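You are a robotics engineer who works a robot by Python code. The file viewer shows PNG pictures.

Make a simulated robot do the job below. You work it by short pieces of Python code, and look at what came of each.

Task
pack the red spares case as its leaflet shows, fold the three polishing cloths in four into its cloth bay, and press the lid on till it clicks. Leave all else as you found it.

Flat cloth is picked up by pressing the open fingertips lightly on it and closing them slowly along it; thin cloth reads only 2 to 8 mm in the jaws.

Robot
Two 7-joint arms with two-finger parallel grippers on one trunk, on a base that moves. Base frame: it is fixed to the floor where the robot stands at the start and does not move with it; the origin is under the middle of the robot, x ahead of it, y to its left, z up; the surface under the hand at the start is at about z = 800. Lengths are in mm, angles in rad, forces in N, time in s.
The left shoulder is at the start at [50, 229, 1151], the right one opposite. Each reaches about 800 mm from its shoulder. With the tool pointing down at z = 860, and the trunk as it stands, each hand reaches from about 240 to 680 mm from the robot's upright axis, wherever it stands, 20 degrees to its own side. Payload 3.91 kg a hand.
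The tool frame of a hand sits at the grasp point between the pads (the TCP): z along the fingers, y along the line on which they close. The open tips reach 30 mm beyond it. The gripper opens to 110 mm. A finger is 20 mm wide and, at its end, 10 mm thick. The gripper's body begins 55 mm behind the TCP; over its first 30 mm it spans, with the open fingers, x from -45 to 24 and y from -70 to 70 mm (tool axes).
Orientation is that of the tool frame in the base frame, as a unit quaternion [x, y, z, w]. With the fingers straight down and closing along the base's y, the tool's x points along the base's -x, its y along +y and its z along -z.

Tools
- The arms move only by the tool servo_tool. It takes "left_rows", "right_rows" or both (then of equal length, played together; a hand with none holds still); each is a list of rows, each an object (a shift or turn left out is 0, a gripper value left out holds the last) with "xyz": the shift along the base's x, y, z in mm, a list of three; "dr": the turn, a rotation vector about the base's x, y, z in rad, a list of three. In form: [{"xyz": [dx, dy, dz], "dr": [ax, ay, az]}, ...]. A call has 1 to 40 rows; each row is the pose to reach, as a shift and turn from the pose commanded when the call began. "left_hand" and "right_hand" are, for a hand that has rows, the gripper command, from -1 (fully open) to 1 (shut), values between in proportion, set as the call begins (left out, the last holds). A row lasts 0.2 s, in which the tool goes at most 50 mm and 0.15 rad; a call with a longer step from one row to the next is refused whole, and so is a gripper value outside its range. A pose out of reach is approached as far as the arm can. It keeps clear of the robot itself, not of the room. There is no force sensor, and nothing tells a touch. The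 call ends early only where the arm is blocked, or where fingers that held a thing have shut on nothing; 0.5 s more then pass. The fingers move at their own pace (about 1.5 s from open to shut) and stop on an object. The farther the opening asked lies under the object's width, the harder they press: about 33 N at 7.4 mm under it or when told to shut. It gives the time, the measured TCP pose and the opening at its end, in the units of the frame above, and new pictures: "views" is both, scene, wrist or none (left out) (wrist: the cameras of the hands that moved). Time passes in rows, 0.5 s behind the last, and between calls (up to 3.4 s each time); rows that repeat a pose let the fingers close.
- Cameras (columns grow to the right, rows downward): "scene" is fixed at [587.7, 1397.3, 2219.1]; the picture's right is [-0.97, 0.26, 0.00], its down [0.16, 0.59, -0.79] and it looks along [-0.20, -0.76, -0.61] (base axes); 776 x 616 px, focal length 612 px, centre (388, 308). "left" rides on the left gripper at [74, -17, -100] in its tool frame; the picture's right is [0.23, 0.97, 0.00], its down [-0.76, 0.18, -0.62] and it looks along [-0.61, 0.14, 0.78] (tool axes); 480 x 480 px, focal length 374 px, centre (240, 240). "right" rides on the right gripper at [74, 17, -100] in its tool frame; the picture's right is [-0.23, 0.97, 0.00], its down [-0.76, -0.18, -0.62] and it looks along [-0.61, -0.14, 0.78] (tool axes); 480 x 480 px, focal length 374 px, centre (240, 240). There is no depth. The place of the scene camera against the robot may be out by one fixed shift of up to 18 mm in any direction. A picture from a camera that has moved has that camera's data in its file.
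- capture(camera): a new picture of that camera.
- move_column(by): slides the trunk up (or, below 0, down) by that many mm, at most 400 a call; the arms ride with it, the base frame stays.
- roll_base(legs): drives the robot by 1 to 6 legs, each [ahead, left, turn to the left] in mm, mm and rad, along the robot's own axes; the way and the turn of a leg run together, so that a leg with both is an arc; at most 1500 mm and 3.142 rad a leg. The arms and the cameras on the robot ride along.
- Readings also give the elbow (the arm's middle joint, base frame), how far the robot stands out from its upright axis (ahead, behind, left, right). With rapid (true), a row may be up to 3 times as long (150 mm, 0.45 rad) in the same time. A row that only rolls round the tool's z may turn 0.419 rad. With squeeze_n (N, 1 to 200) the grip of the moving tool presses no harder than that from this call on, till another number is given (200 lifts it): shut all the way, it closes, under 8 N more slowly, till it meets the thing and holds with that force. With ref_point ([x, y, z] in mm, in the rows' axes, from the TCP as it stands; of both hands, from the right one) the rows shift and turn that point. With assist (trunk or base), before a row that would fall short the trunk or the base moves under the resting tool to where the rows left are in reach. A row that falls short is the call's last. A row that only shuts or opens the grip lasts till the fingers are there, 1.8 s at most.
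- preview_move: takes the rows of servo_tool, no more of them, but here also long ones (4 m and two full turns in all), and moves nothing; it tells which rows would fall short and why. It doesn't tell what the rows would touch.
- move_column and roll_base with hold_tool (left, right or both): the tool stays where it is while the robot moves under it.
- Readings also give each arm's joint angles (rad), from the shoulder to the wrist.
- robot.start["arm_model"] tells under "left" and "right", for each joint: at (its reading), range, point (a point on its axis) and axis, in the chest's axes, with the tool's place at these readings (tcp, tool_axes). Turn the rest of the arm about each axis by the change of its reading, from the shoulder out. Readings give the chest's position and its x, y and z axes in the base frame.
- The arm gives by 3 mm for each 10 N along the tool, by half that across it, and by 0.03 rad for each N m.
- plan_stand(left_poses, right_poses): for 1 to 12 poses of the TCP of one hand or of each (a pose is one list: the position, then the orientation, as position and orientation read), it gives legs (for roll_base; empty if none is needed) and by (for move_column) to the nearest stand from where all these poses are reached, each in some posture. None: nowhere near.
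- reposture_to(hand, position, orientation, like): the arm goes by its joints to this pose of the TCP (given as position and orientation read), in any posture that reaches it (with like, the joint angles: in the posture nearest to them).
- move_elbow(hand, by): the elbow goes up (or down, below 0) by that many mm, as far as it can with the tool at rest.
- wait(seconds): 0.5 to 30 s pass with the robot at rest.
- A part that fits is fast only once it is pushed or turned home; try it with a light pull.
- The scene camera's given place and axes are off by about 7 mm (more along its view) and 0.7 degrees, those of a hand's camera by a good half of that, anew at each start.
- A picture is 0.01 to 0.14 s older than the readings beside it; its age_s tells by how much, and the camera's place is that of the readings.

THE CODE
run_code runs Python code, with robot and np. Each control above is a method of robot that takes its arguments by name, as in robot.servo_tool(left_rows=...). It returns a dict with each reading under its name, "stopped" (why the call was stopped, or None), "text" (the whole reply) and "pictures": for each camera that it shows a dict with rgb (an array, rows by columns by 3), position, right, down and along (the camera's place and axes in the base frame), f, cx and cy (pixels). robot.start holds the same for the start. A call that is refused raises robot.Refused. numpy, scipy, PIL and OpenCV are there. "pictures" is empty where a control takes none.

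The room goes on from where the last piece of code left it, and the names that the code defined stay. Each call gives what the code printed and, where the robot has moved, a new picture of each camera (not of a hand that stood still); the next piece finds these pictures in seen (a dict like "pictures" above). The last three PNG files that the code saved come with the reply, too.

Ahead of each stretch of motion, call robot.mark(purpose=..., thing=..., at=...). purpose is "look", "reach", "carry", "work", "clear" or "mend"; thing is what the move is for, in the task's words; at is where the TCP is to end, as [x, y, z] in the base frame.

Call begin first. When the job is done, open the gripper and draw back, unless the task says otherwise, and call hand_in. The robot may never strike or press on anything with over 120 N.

Request:
begin()

```text
The code runs in /workdir/runs/start0.
time_s: 0.0
left_position: [348.5, 41.1, 1388.0]
left_orientation: [0.002, 1.0, -0.002, -0.001]
left_opening: 110.2
left_joint angles: [2.73, 0.11, -1.974, 1.007, 2.676, -2.016, 0.911]
left_elbow: [181.0, 244.9, 1432.8]
right_position: [403.1, -243.4, 1340.8]
right_orientation: [-0.002, 1.0, -0.004, 0.004]
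right_opening: 110.2
right_joint angles: [-0.456, 2.566, 1.049, 1.253, 2.367, -2.012, 0.606]
right_elbow: [176.9, -383.0, 1389.1]
trunk travel left (down, up): [-371.0, 132.0]
robot x, y, heading: [-0.7, 1.6, -0.0]
stands out: [450.0, 300.0, 320.0, 460.0]
chest position: [0.0, 0.0, 1151.5]
chest axes: [[1.0, 0.0, 0.0], [0.0, 1.0, 0.0], [0.0, 0.0, 1.0]]
at 0 s; pictures: scene, right, left
```

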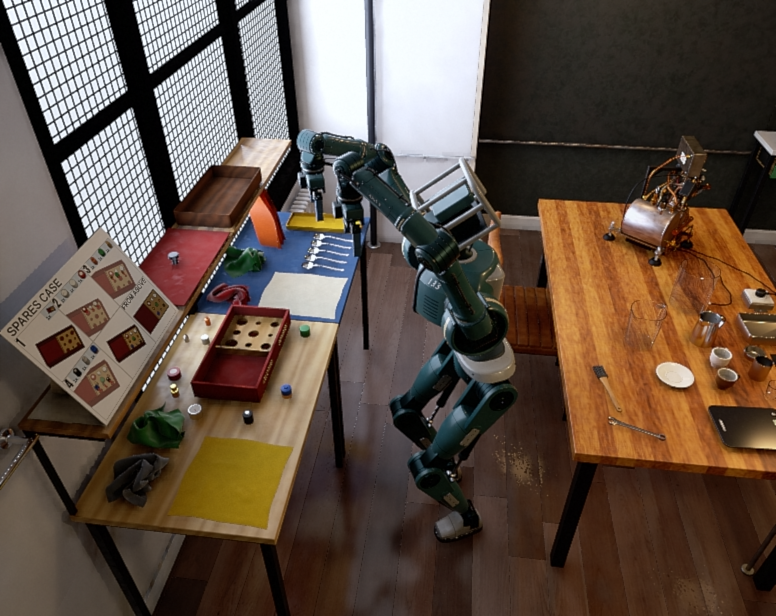

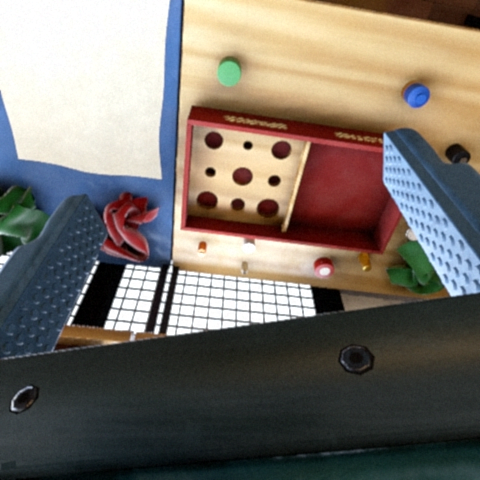

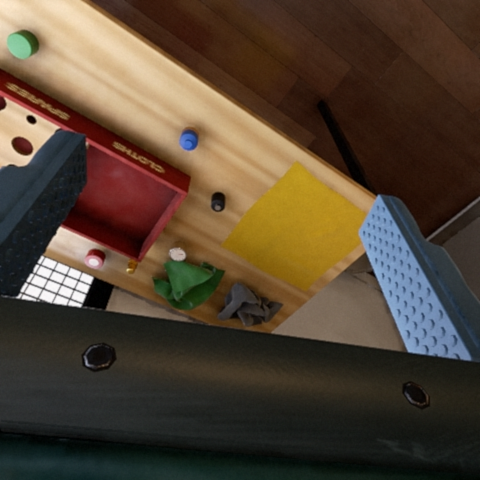

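```python
from PIL import Image
import cv2, json
print(robot.start.keys())
print(robot.start['arm_model'])
print(robot.start['text'])
P=robot.start['pictures']
for k,v in P.items(): print(k,{a:b for a,b in v.items() if a!='rgb'})
def crop(p,box,s,name):
    im=Image.fromarray(p['rgb'] if isinstance(p,dict) else p).crop(box)
    im=im.resize((int(im.width*s),int(im.height*s)),Image.LANCZOS); im.save(name)
crop(P['scene'],(0,215,200,435),5,'a.png')
crop(P['scene'],(80,260,360,550),4,'b.png')
crop(P['scene'],(120,130,380,340),4,'c.png')
```

```text
dict_keys(['stopped', 'text', 'time_s', 'left_position', 'left_orientation', 'left_opening', 'left_joint angles', 'left_elbow', 'right_position', 'right_orientation', 'right_opening', 'right_joint angles', 'right_elbow', 'trunk travel left (down, up)', 'robot x, y, heading', 'stands out', 'chest position', 'chest axes', 'pictures', 'arm_model'])
{'left': {'at': [2.72952, 0.10926, -1.97344, 1.00688, 2.67629, -2.0162, 0.91193], 'range': [[-1.15192, 2.96706], [-0.40143, 2.56563], [-2.56563, 2.56563], [0.03491, 2.51327], [-2.86234, 2.86234], [-2.00713, 2.00713], [-3.00197, 3.00197]], 'point': [[50.0, 164.6, 0.0], [50.0, 229.0, 0.0], [87.0, 239.1, 84.7], [181.4, 244.5, 281.1], [236.7, 187.5, 338.6], [348.9, 41.8, 426.7], [348.8, 41.6, 371.7]], 'axis': [[0.0, -1.0, 0.0], [-0.9163, 0.0, 0.4005], [-0.3981, -0.1091, -0.9108], [0.8259, 0.3895, -0.4076], [-0.5502, 0.7146, -0.432], [-0.7933, -0.6088, 0.0033], [0.0019, 0.003, 1.0]], 'slides': [False, False, False, False, False, False, False], 'tcp': [348.6, 41.2, 236.7], 'tool_axes': [[-1.0, 0.0043, 0.0019], [0.0043, 1.0, -0.003], [-0.0019, -0.003, -1.0]]}, 'right': {'at': [-0.45483, 2.56511, 1.04807, 1.25384, 2.36649, -2.01254, 0.6065], 'range': [[-1.15192, 2.96706], [-0.40143, 2.56563], [-2.56563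, 2.56563], [0.03491, 2.51327], [-2.86234, 2.86234], [-2.00713, 2.00713], [-3.00197, 3.00197]], 'point': [[50.0, -164.6, 0.0], [50.0, -229.0, 0.0], [84.3, -279.7, 70.0], [177.3, -383.5, 237.6], [251.1, -348.4, 291.8], [401.6, -242.2, 379.5], [402.0, -242.6, 324.5]], 'axis': [[0.0, -1.0, 0.0], [-0.8983, 0.0, 0.4393], [0.3683, -0.5451, 0.7531], [-0.6589, 0.4185, 0.6251], [0.738, 0.5204, 0.4295], [0.5725, -0.8198, 0.0095], [0.0072, -0.0065, -1.0]], 'slides': [False, False, False, False, False, False, False], 'tcp': [403.0, -243.5, 189.5], 'tool_axes': [[-1.0, -0.0032, -0.0072], [-0.0031, 1.0, -0.0065], [0.0072, -0.0065, -1.0]]}}
time_s: 0.0
left_position: [348.5, 41.1, 1388.0]
left_orientation: [0.002, 1.0, -0.002, -0.001]
left_opening: 110.2
left_joint angles: [2.73, 0.11, -1.974, 1.007, 2.676, -2.016, 0.911]
left_elbow: [181.0, 244.9, 1432.8]
right_position: [403.1, -243.4, 1340.8]
right_orientation: [-0.002, 1.0, -0.004, 0.004]
right_opening: 110.2
right_joint angles: [-0.456, 2.566, 1.049, 1.253, 2.367, -2.012, 0.606]
right_elbow: [176.9, -383.0, 1389.1]
trunk travel left (down, up): [-371.0, 132.0]
robot x, y, heading: [-0.7, 1.6, -0.0]
stands out: [450.0, 300.0, 320.0, 460.0]
chest position: [0.0, 0.0, 1151.5]
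chest axes: [[1.0, 0.0, 0.0], [0.0, 1.0, 0.0], [0.0, 0.0, 1.0]]
scene {'position': array([ 587.7, 1397.3, 2219.1]), 'right': array([-0.9663,  0.2574,  0.    ]), 'down': array([ 0.1575,  0.5911, -0.7911]), 'along': array([-0.2036, -0.7644, -0.6117]), 'f': 611.7, 'cx': 388.0, 'cy': 308.0, 'age_s': 0.028}
right {'position': array([ 328.8, -225.8, 1440.1]), 'right': array([ 0.223 ,  0.9747, -0.0044]), 'down': array([ 0.7571, -0.1704,  0.6307]), 'along': array([ 0.614 , -0.1441, -0.776 ]), 'f': 373.9, 'cx': 240.0, 'cy': 240.0, 'age_s': 0.048}
left {'position': array([ 276.1,   24. , 1489.2]), 'right': array([-0.2239,  0.9746, -0.0028]), 'down': array([0.7626, 0.1769, 0.6222]), 'along': array([ 0.6068,  0.1373, -0.7828]), 'f': 373.9, 'cx': 240.0, 'cy': 240.0, 'age_s': 0.033}
at 0 s; pictures: a.png, b.png, c.png
```

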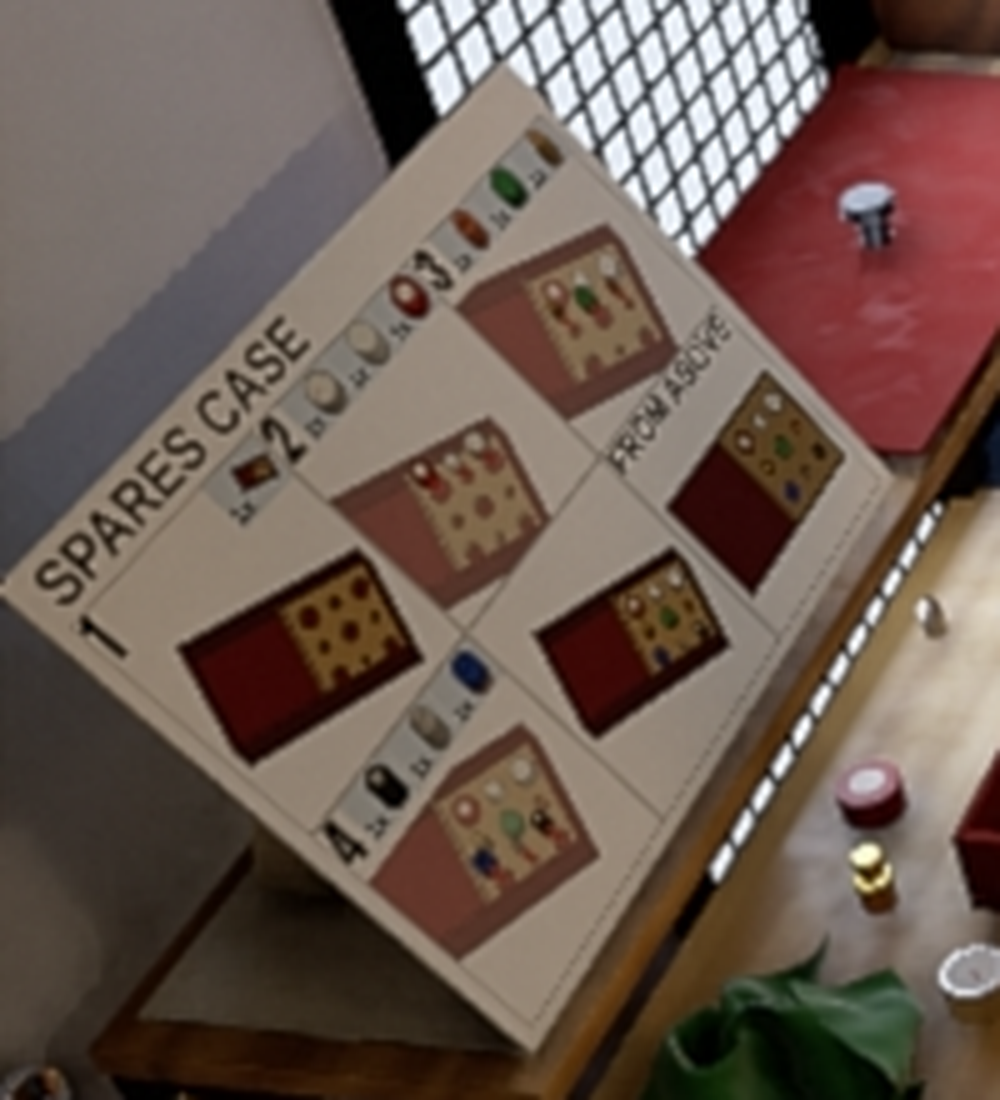

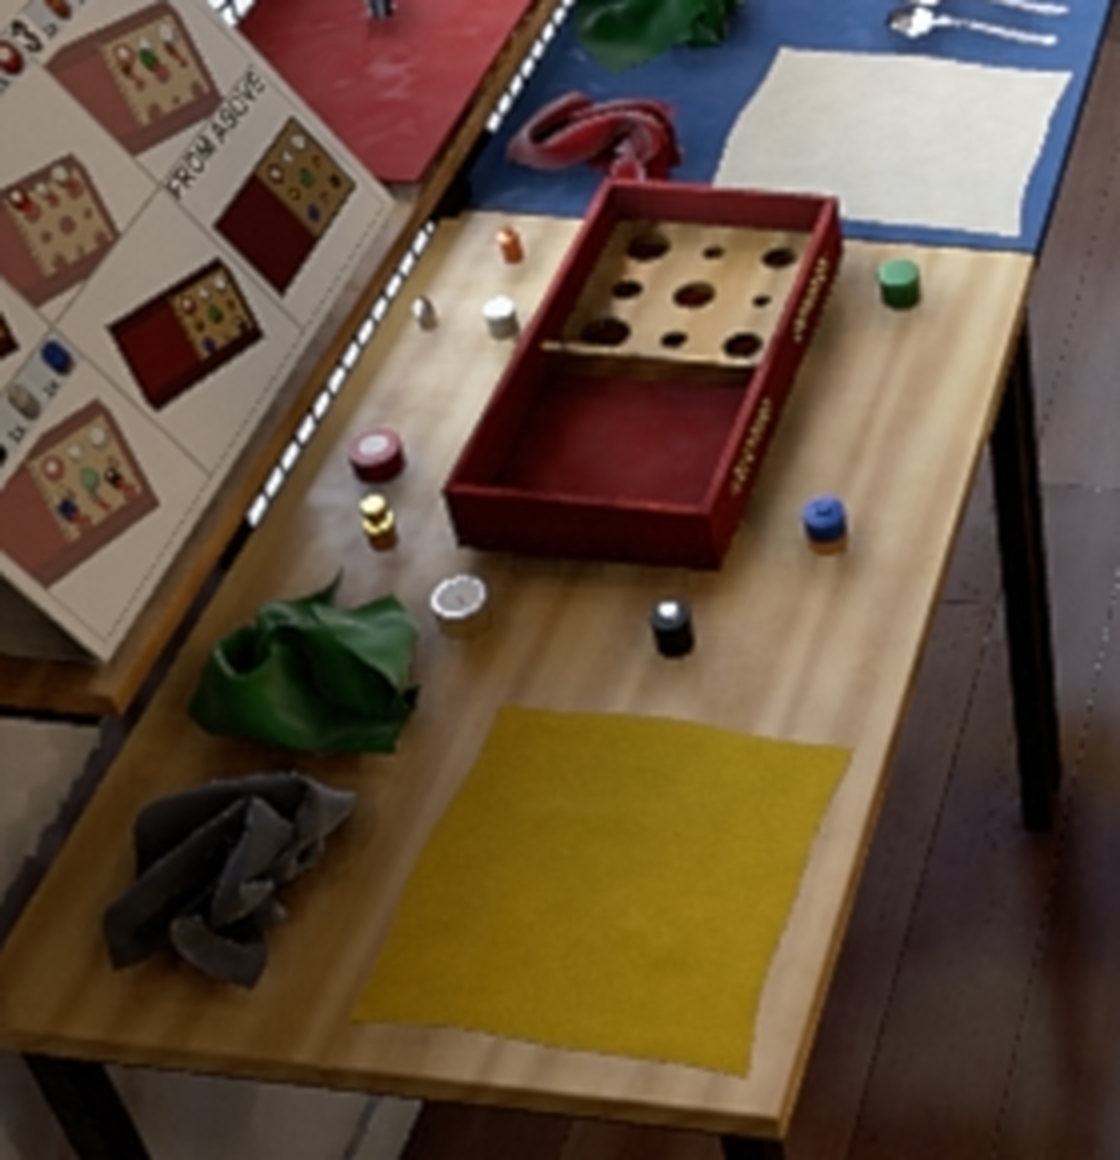

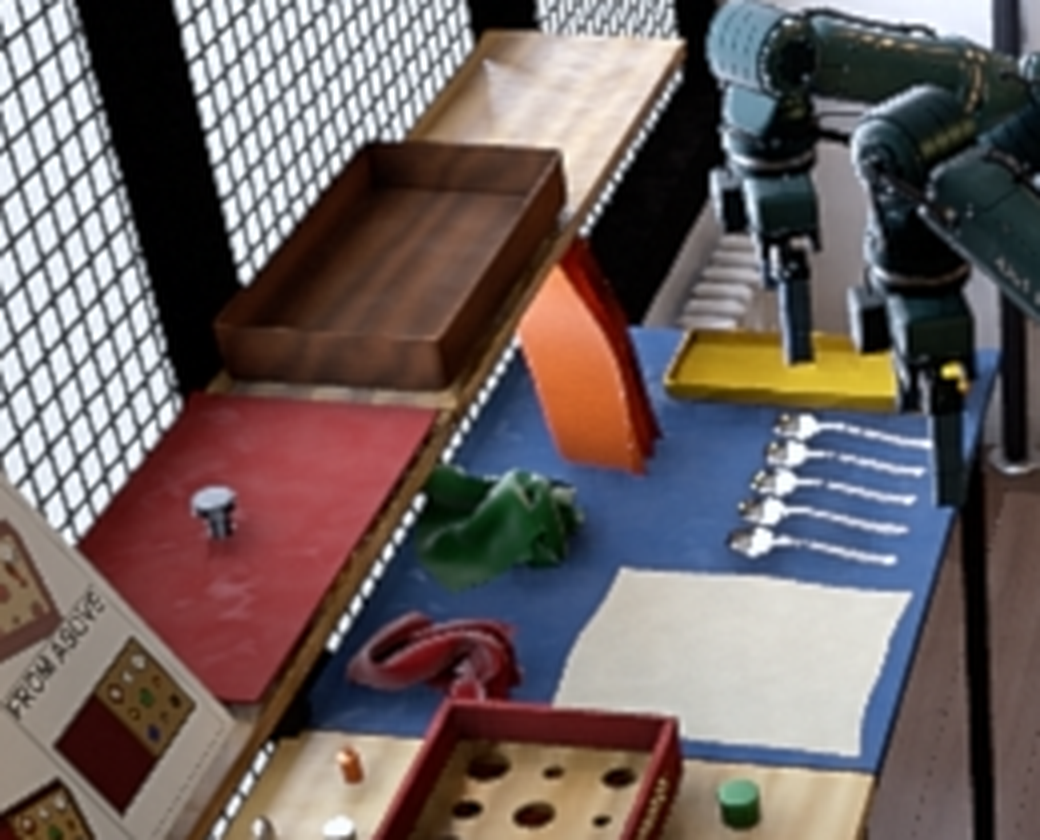

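```python
from scipy.spatial.transform import Rotation as R
from PIL import ImageDraw
def ray(p,u,v):
    d=p['along']+p['right']*(u-p['cx'])/p['f']+p['down']*(v-p['cy'])/p['f']; return d/np.linalg.norm(d)
def bp(p,u,v,z):
    d=ray(p,u,v); return p['position']+d*(z-p['position'][2])/d[2]
def proj(p,X):
    X=np.asarray(X,float)-p['position']; 
    zc=X@p['along']; return np.stack([p['cx']+p['f']*(X@p['right'])/zc,p['cy']+p['f']*(X@p['down'])/zc],-1)
def tri(obs):
    A=np.zeros((3,3));b=np.zeros(3)
    for p,u,v in obs:
        d=ray(p,u,v);M=np.eye(3)-np.outer(d,d);A+=M;b+=M@p['position']
    X=np.linalg.solve(A,b)
    return X,[np.round(proj(p,X)-[u,v],1) for p,u,v in obs]
def ortho(p,x0,x1,y0,y1,z,s=1.5,name=None,grid=50):
    # picture up = +x, left=+y
    xs=np.arange(x1,x0,-1/s); ys=np.arange(y1,y0,-1/s)
    X,Y=np.meshgrid(xs,ys,indexing='ij')
    uv=proj(p,np.stack([X,Y,np.full_like(X,z)],-1)).astype(np.float32)
    im=cv2.remap(np.ascontiguousarray(p['rgb']),uv[...,0],uv[...,1],cv2.INTER_CUBIC)
    I=Image.fromarray(im)
    if grid:
        d=ImageDraw.Draw(I)
        for x in np.arange(np.ceil(x0/grid)*grid,x1,grid):
            d.text((2,(x1-x)*s-5),str(int(x)),fill=(0,255,255))
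            for y in np.arange(np.ceil(y0/grid)*grid,y1,grid):
                u,v=(y1-y)*s,(x1-x)*s
                d.line([u-3,v,u+3,v],fill=(0,255,255)); d.line([u,v-3,u,v+3],fill=(0,255,255))
        for y in np.arange(np.ceil(y0/grid)*grid,y1,grid): d.text(((y1-y)*s-10,2),str(int(y)),fill=(0,255,255))
    if name: I.save(name)
    return I
ortho(P['scene'],200,1050,-1000,700,800,1.0,'a.png',100)
ortho(P['right'],200,1050,-700,500,800,1.2,'b.png',100)
ortho(P['left'],200,1050,-400,700,800,1.2,'c.png',100)
```

```text
at 0 s; pictures: a.png, b.png, c.png
```

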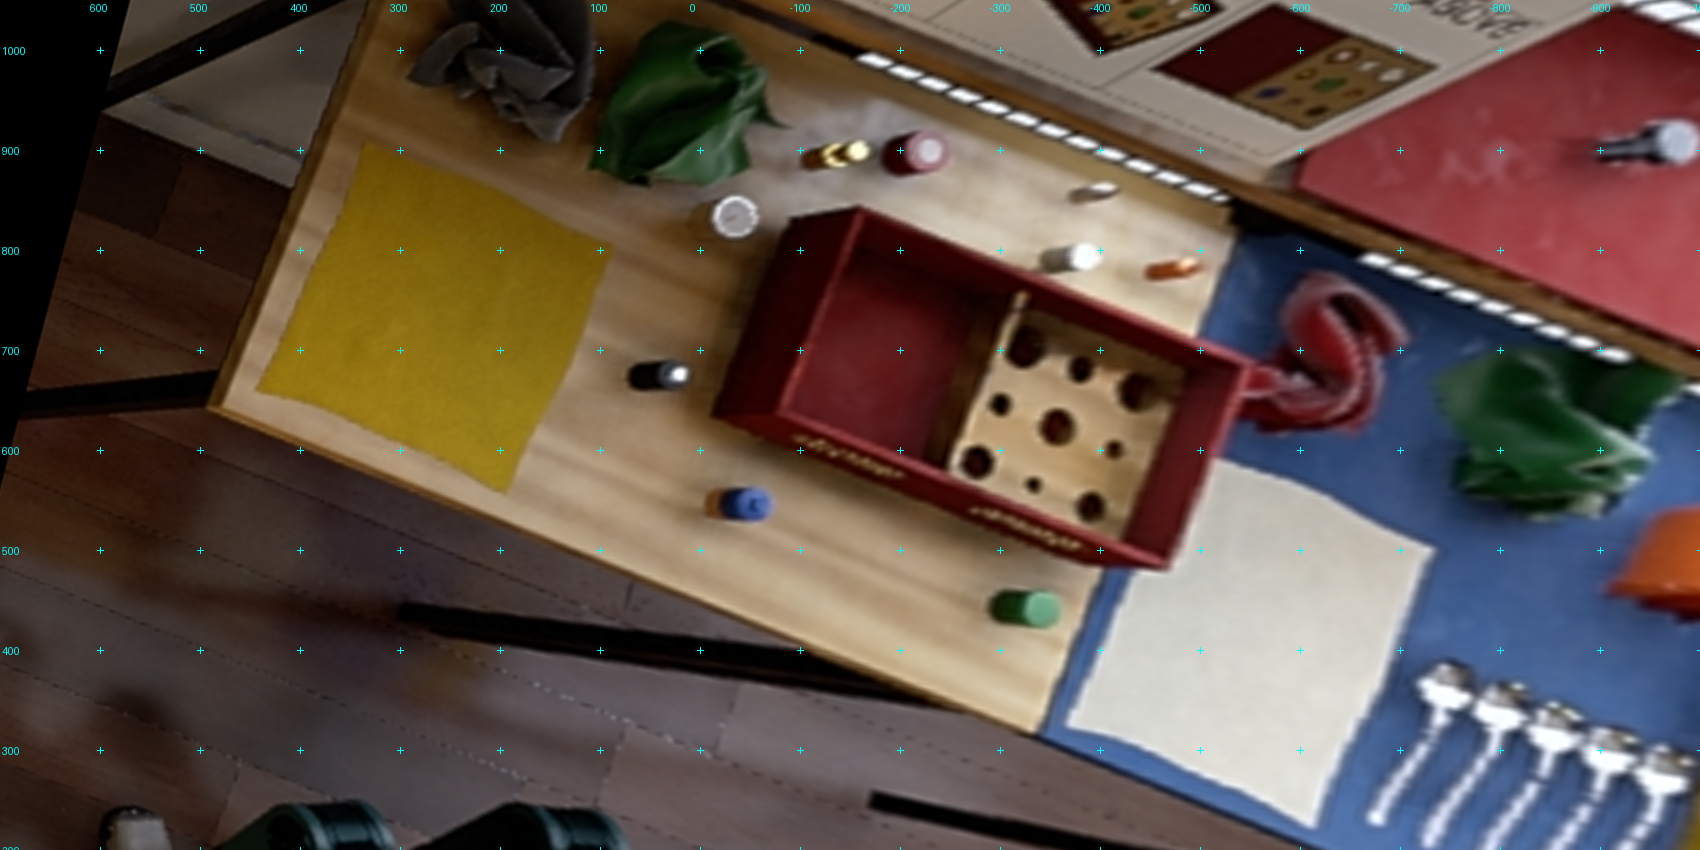

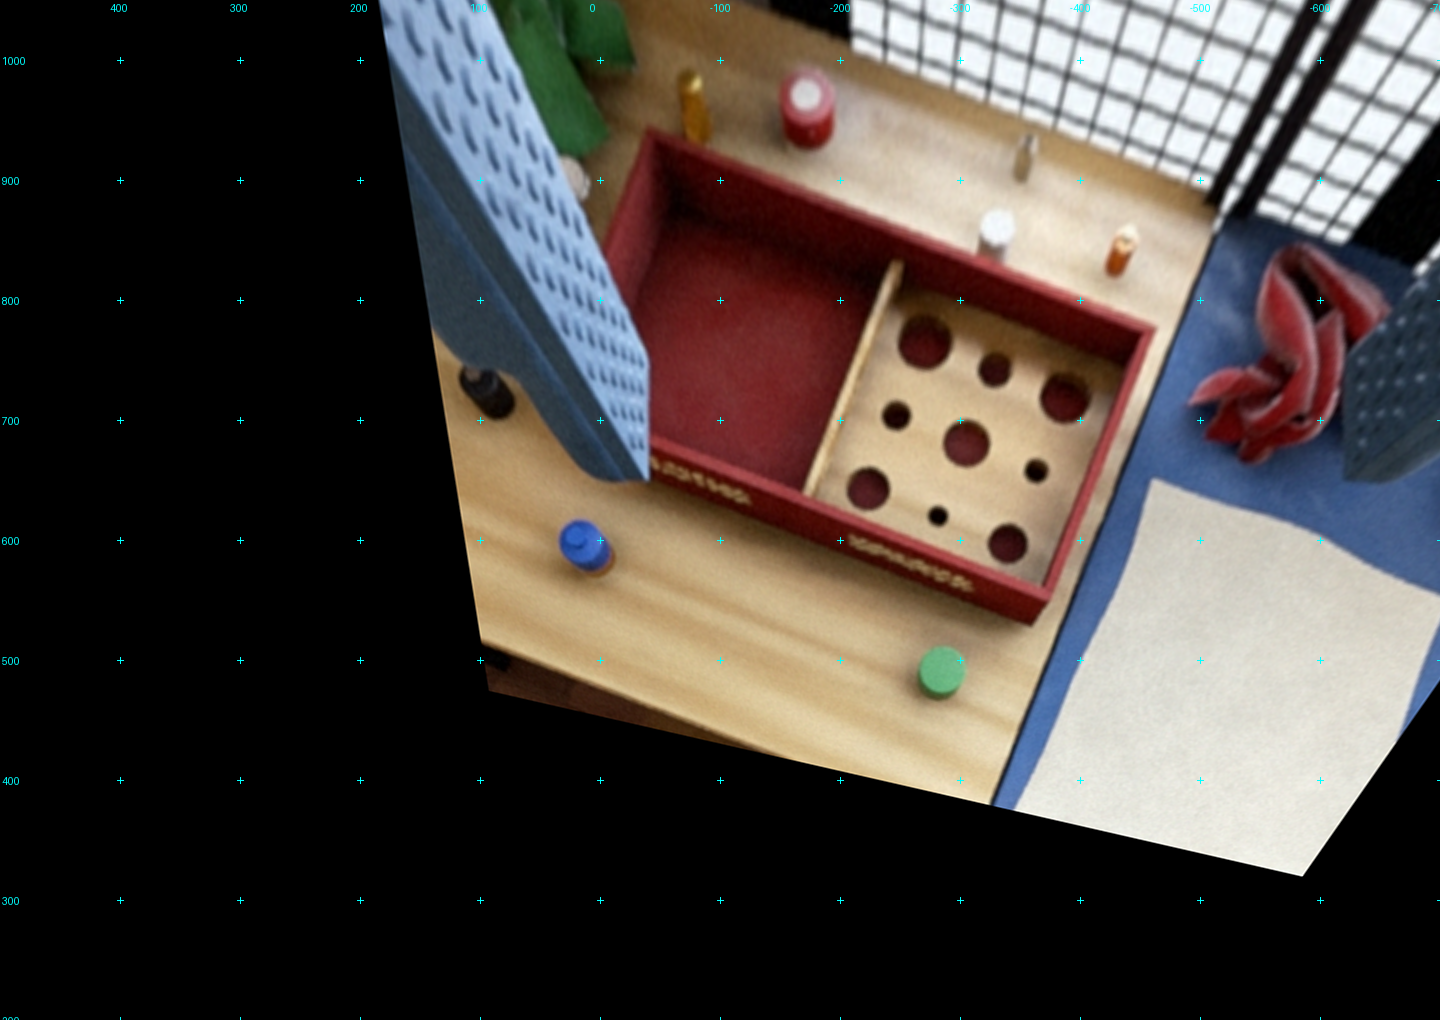

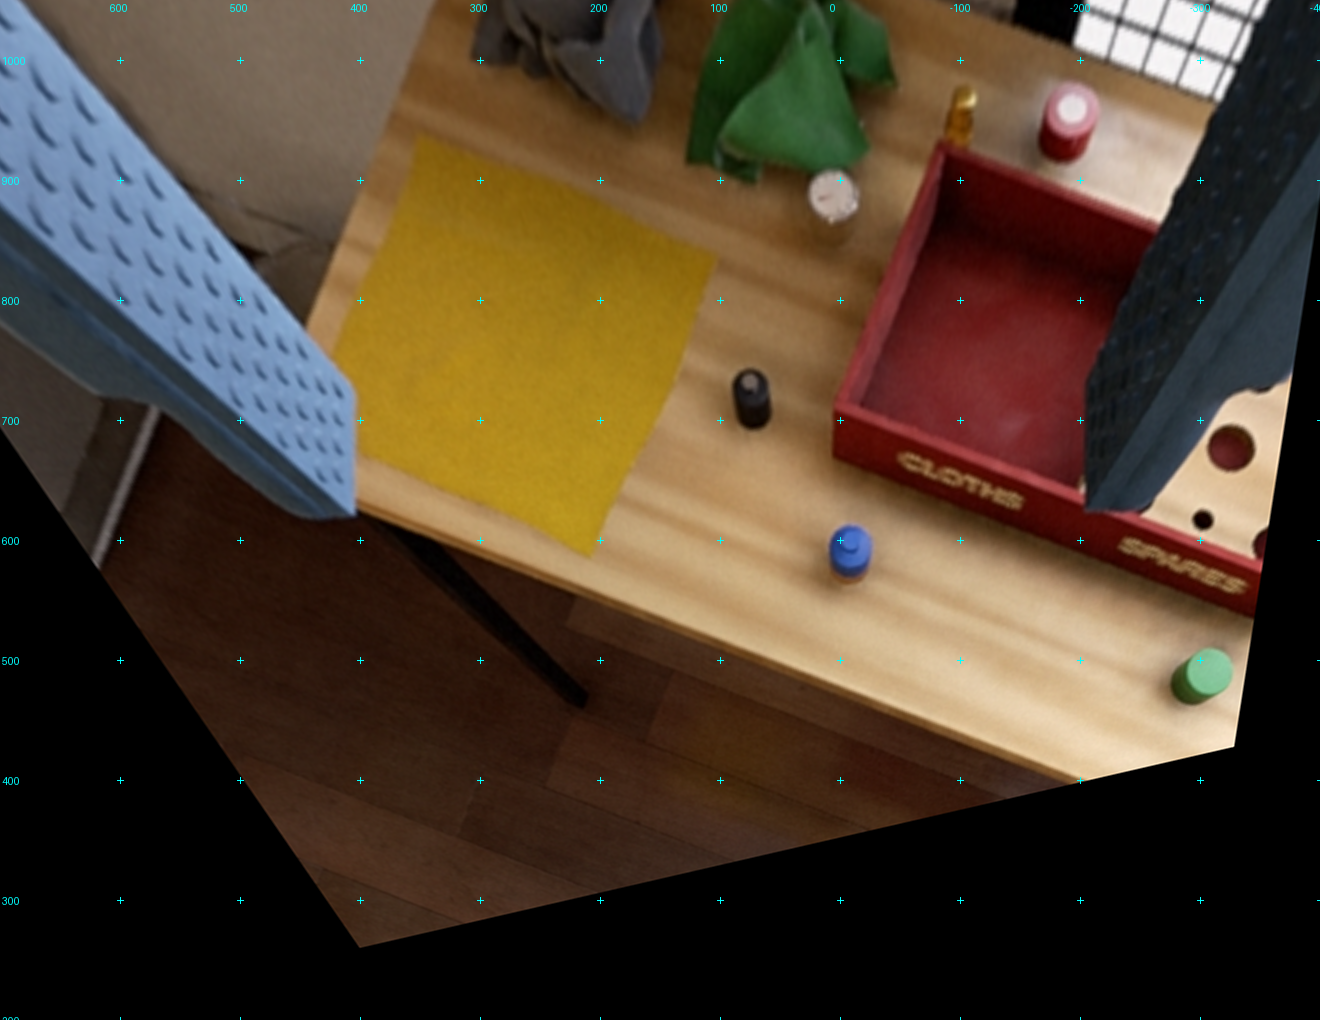

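```python
src=np.float32([[-1,333],[101,227.5],[179,311.5],[106,426]])
W,H=1500,1050
M=cv2.getPerspectiveTransform(src,np.float32([[0,0],[W,0],[W,H],[0,H]]))
im=cv2.warpPerspective(P['scene']['rgb'],M,(W,H),flags=cv2.INTER_LANCZOS4)
im=np.clip(im.astype(float)*1.5,0,255).astype(np.uint8)
Image.fromarray(im).save('a.png')
crop(P['right'],(160,30,480,310),4,'b.png')
crop(P['left'],(0,20,380,350),3.5,'c.png')
```

```text
at 0 s; pictures: a.png, b.png, c.png
```

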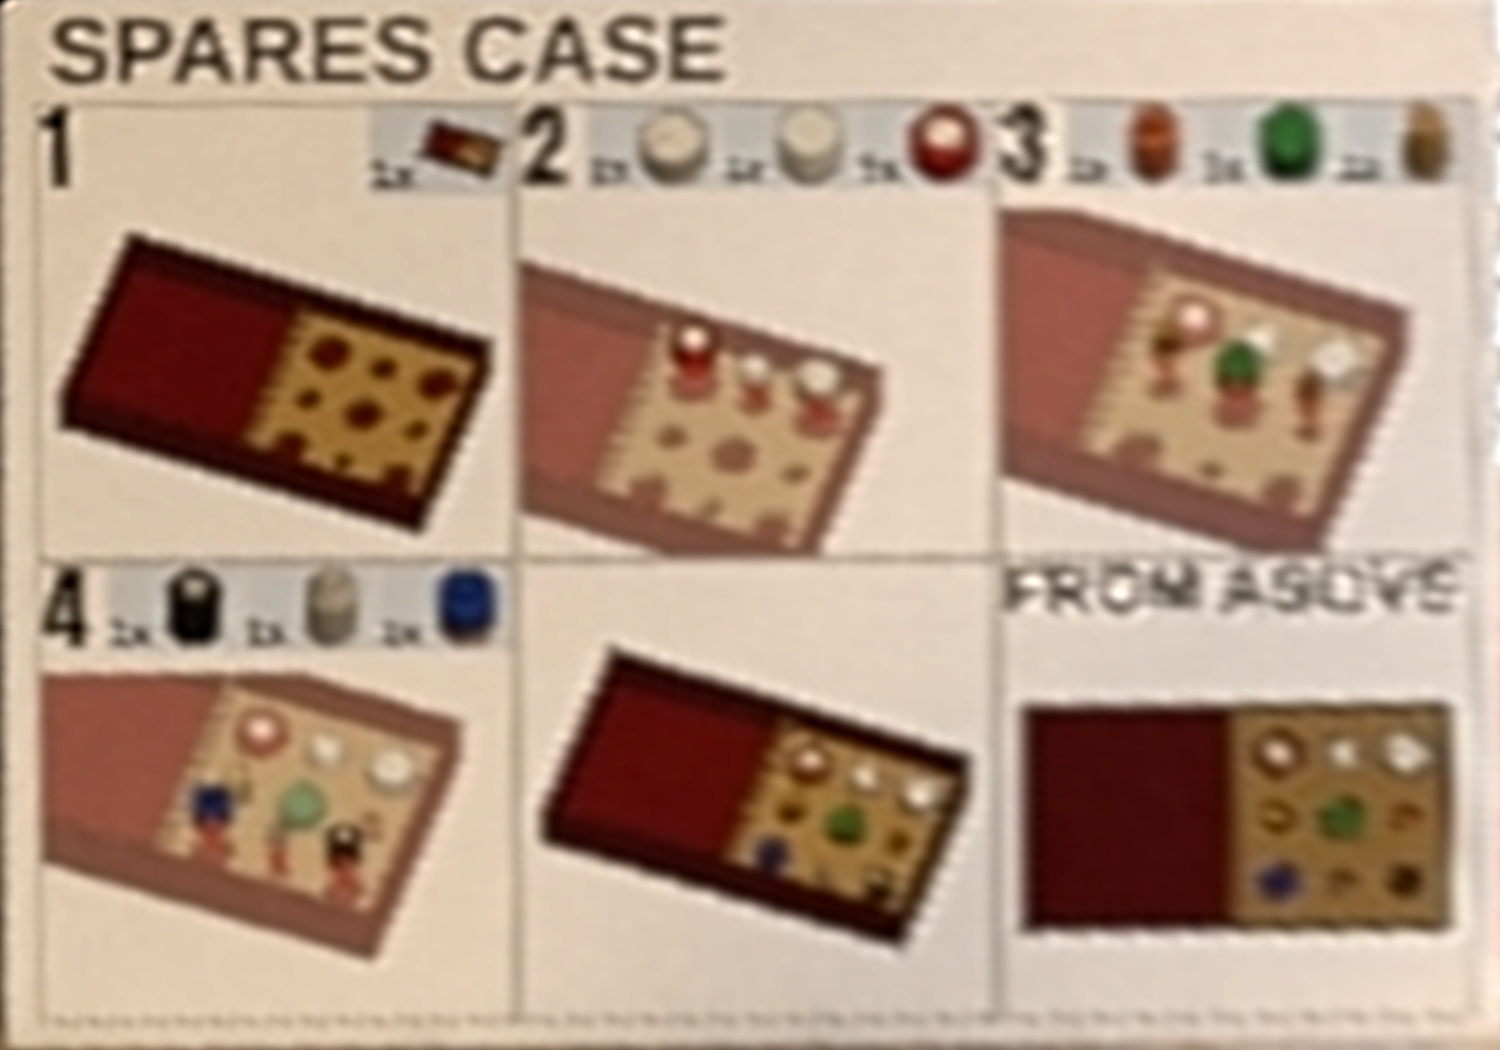

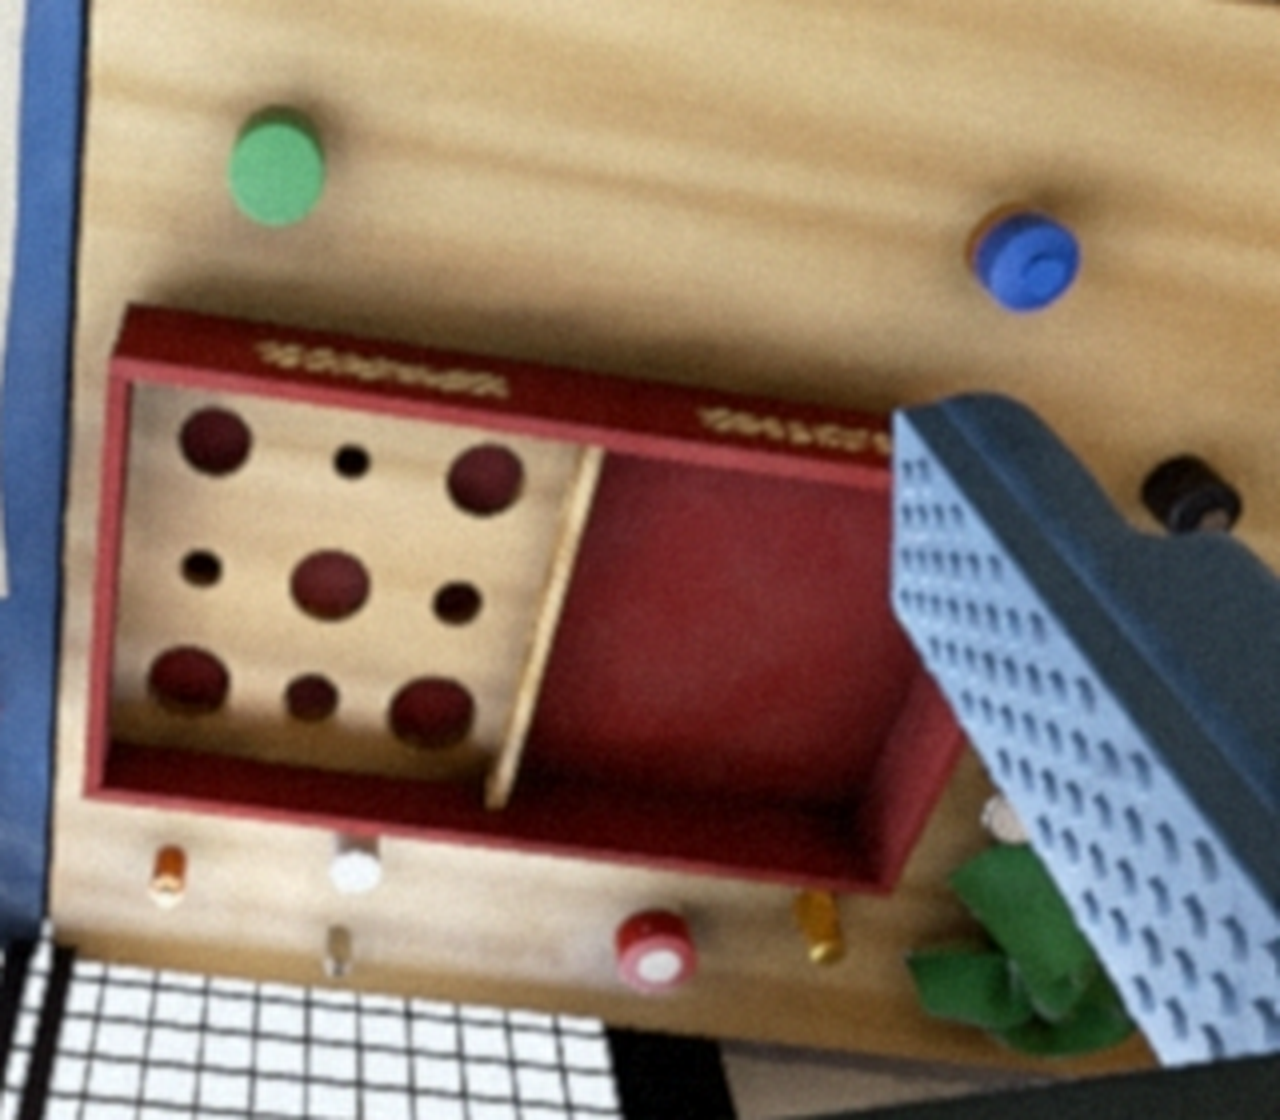

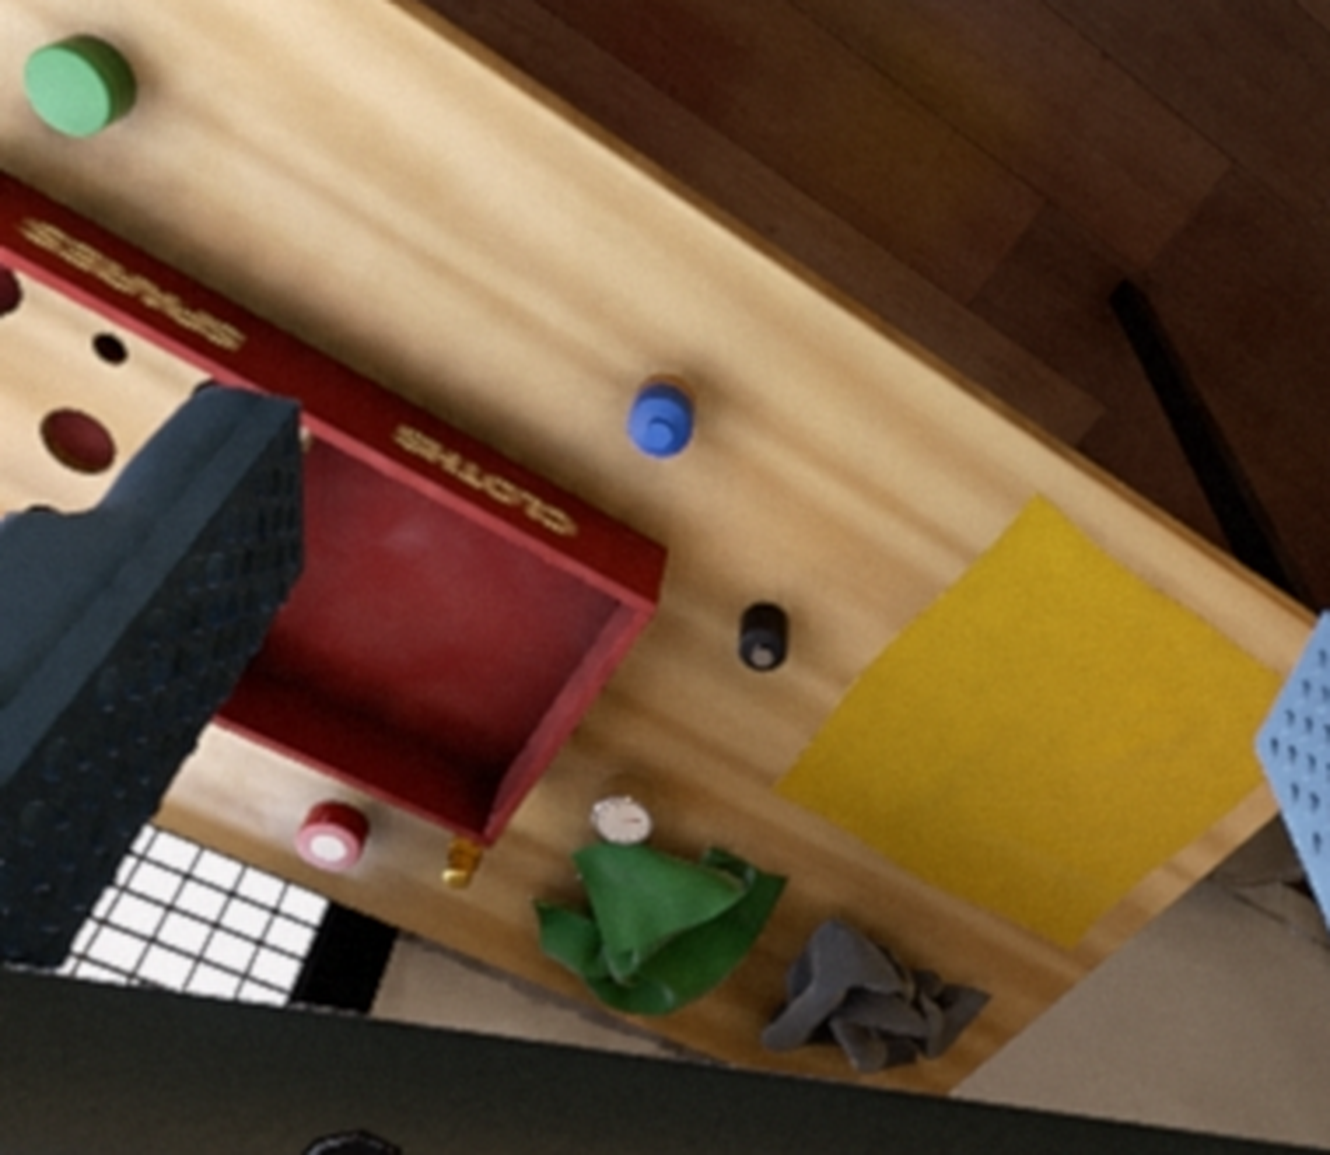

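```python
S,Rr,L=P['scene'],P['right'],P['left']
r=lambda u,v:(Rr,160+u/4,30+v/4); l=lambda u,v:(L,u/3.5,20+v/3.5); s=lambda u,v:(S,80+u/4,260+v/4)
pts={'caseFRt':[r(112,355),s(838,198)],'caseBRt':[r(85,795),s(607,182)],'caseBLt':[r(888,893),l(490,843),s(445,488)],
'caseFLt':[l(657,607),s(716,513)],'caseFLb':[l(667,549),s(722,567)],
'green':[r(277,175),l(73,92),s(899,272)],'blue':[r(1043,270),l(659,432),s(826,505)],'black':[l(762,654),s(672,609)],
'red':[r(657,965),l(327,848),s(375,443)],'gauge':[l(622,820),s(461,596)],'brass':[r(824,952),l(457,877),s(373,503)],
'white':[r(355,873),s(499,307)],'copper':[r(168,895),s(508,233)],'steel':[r(338,966),s(422,303)],
'holeC':[r(330,584),l(79,440),s(693,294)],'holeFM':[r(351,461),l(110,348),s(762,301)],
'yFR':[l(1037,493),s(853,748)],'yBR':[l(776,792),s(500,708)],'yBL':[l(1073,948),s(352,1020)]}
for k,o in pts.items():
    X,e=tri(o); print(k,X.round(1),e)
    if len(o)==3: print('   hands only',tri(o[:2])[0].round(1))
crop(S,(380,130,600,560),2.6,'a.png')
crop(Rr,(0,110,130,370),4,'b.png')
crop(Rr,(370,110,480,310),5,'c.png')
```

```text
caseFRt [ 498.6 -342.4  901.9] [array([  1. , -11.3]), array([-4.2, -1.6])]
caseBRt [ 688.4 -413.8  907. ] [array([ 1.8, -6.8]), array([-2.8, -2.2])]
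caseBLt [834.4 -64.9 898.5] [array([ 1.7, -6. ]), array([ 0.5, -0.7]), array([-3.8, -2.5])]
   hands only [848.4 -67.1 892.7]
caseFLt [636.2  15.5 897.1] [array([ 4.4, -5.7]), array([-3.7, -2.2])]
caseFLb [638.3  13.4 835. ] [array([ 3.5, -4.8]), array([-3.3, -1.8])]
green [ 463.2 -271.9  865.6] [array([  2.1, -10.4]), array([ 0.2, -4.7]), array([-5.6, -1.5])]
   hands only [ 477.2 -279.8  851.1]
blue [560.2  -2.3 866.9] [array([ 2.6, -8.8]), array([ 1.8, -3.3]), array([-5.8, -1.7])]
   hands only [571.4  -4.5 863.5]
black [676.9  75.8 863.8] [array([ 3.3, -4.4]), array([-3.2, -1.8])]
red [ 894.1 -172.   863.4] [array([ 1.8, -5.1]), array([ 0.4, -1.2]), array([-3.5, -2.7])]
   hands only [ 911.7 -176.4  854.8]
gauge [827.8  13.3 855.3] [array([ 2.7, -3.3]), array([-2.5, -1.9])]
brass [892.3 -88.6 874. ] [array([ 1.9, -5.4]), array([-0.1, -0.7]), array([-3.5, -2.4])]
   hands only [911.2 -90.9 863.5]
white [ 791.6 -313.1  867.4] [array([ 1.6, -6.2]), array([-3. , -2.3])]
copper [ 779.2 -405.   875.2] [array([ 1.8, -6. ]), array([-2.7, -2.3])]
steel [ 854.  -335.6  866.9] [array([ 1.5, -5.3]), array([-2.6, -2.3])]
holeC [ 633.2 -289.9  865.7] [array([ 2.1, -6.4]), array([ 0.4, -2.4]), array([-4. , -2.1])]
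   hands only [ 648.4 -297.8  853.3]
holeFM [ 579.5 -269.2  863.4] [array([ 2.2, -7.7]), array([ 0.9, -3.3]), array([-4.8, -2.2])]
   hands only [ 593.8 -276.6  852.8]
yFR [565.4 207.2 821.4] [array([ 3.5, -4.9]), array([-3.7, -1.1])]
yBR [807.  106.9 826.6] [array([ 2.4, -3.1]), array([-2.6, -1.6])]
yBL [908.1 346.1 820.6] [array([ 1.9, -2.5]), array([-2.7, -1.5])]
at 0 s; pictures: a.png, b.png, c.png
```

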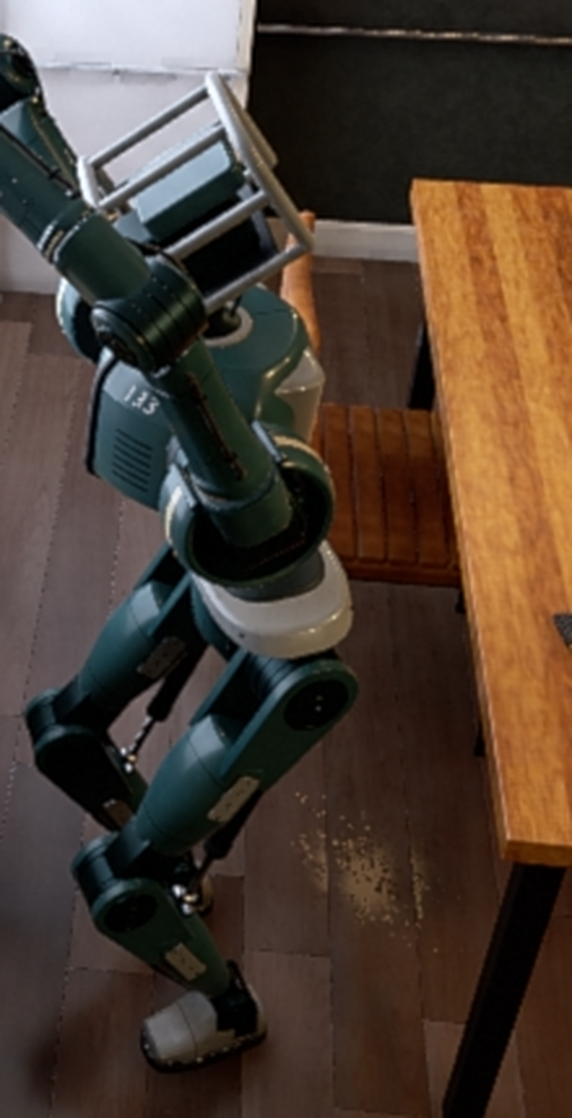

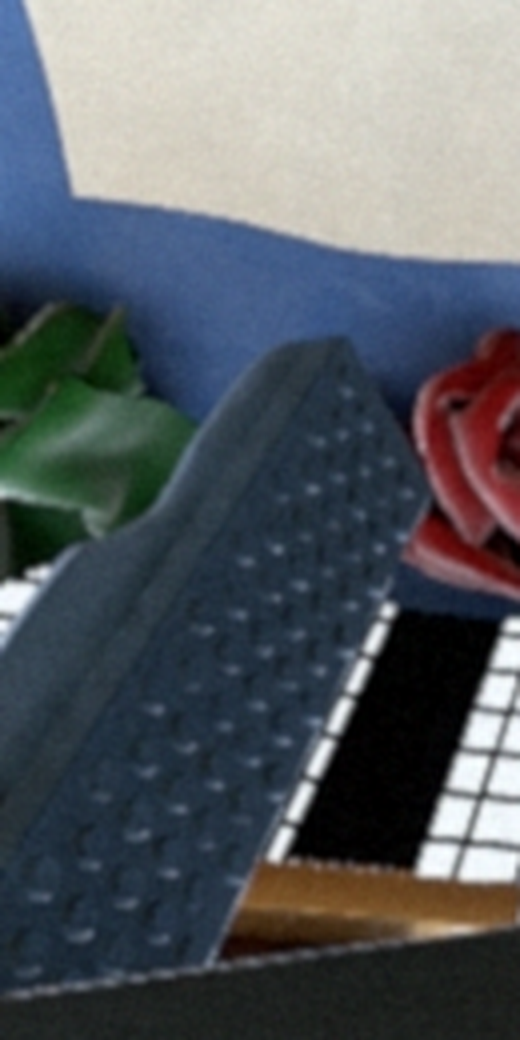

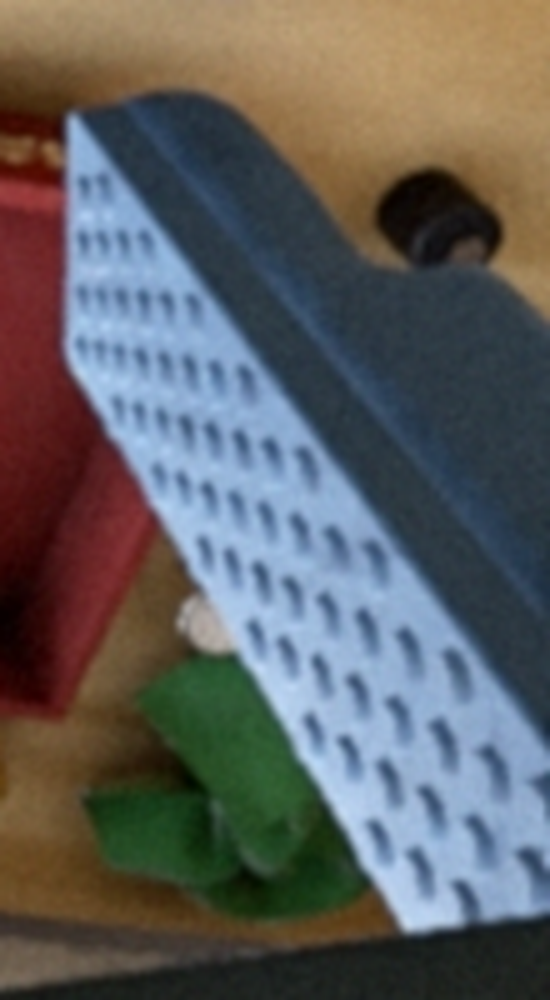

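```python
from scipy.optimize import least_squares
def tool_of(st,h): return np.array(st[h+'_position'],float),R.from_quat(st[h+'_orientation']).as_matrix()
st=robot.start
for h in ('right','left'):
    p,Rm=tool_of(st,h); c=P[h]
    print(h,'cam in tool',(Rm.T@(c['position']-p)).round(2),(Rm.T@c['right']).round(4),(Rm.T@c['down']).round(4),(Rm.T@c['along']).round(4))
    for sx in (10,-10):
        for sy in (-55.1,55.1):
            print(sx,sy,proj(c,p+Rm@np.array([sx,sy,30])).round(1))
def grid_crop(p,box,s,name,step=10,gain=1.0,marks=None):
    rgb=p['rgb'] if isinstance(p,dict) else p
    rgb=np.clip(255*(rgb/255.)**(1/gain),0,255).astype(np.uint8)
    im=Image.fromarray(rgb).crop(box); im=im.resize((int(im.width*s),int(im.height*s)),Image.BICUBIC)
    d=ImageDraw.Draw(im)
    if step:
        for u in range(-(-box[0]//step)*step,box[2],step):
            d.line([(u-box[0])*s,0,(u-box[0])*s,6],fill=(0,255,255)); d.text(((u-box[0])*s-8,8),str(u),fill=(0,255,255))
        for v in range(-(-box[1]//step)*step,box[3],step):
            d.line([0,(v-box[1])*s,6,(v-box[1])*s],fill=(0,255,255)); d.text((8,(v-box[1])*s-5),str(v),fill=(0,255,255))
    if marks is not None:
        for m in marks:
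            m=np.atleast_2d(m); q=(m-np.array(box[:2]))*s
            if len(q)==1:
                u,v=q[0]; d.line([u-4,v,u+4,v],fill=(0,255,0)); d.line([u,v-4,u,v+4],fill=(0,255,0))
            else: d.line([tuple(x) for x in q],fill=(0,255,0))
    if name: im.save(name)
    return im
grid_crop(L,(0,110,120,310),5,'a.png',gain=1.8)
grid_crop(L,(340,170,480,370),5,'b.png',gain=1.3)
```

```text
right cam in tool [  73.43   17.1  -100.03] [-0.2269  0.9738 -0.0016] [-0.7614 -0.1785 -0.6232] [-0.6072 -0.1403  0.782 ]
10 -55.1 [100.4 190.6]
10 55.1 [381.9 130.4]
-10 -55.1 [121.3 229.4]
-10 55.1 [381.7 178.2]
left cam in tool [  72.53  -17.79 -100.99] [ 2.278e-01  9.737e-01 -6.000e-04] [-0.7606  0.1775 -0.6244] [-0.6078  0.1429  0.781 ]
10 -55.1 [ 99.7 126.9]
10 55.1 [380.5 187.2]
-10 -55.1 [ 99.7 174.9]
-10 55.1 [359.6 226. ]
at 0 s; pictures: a.png, b.png
```

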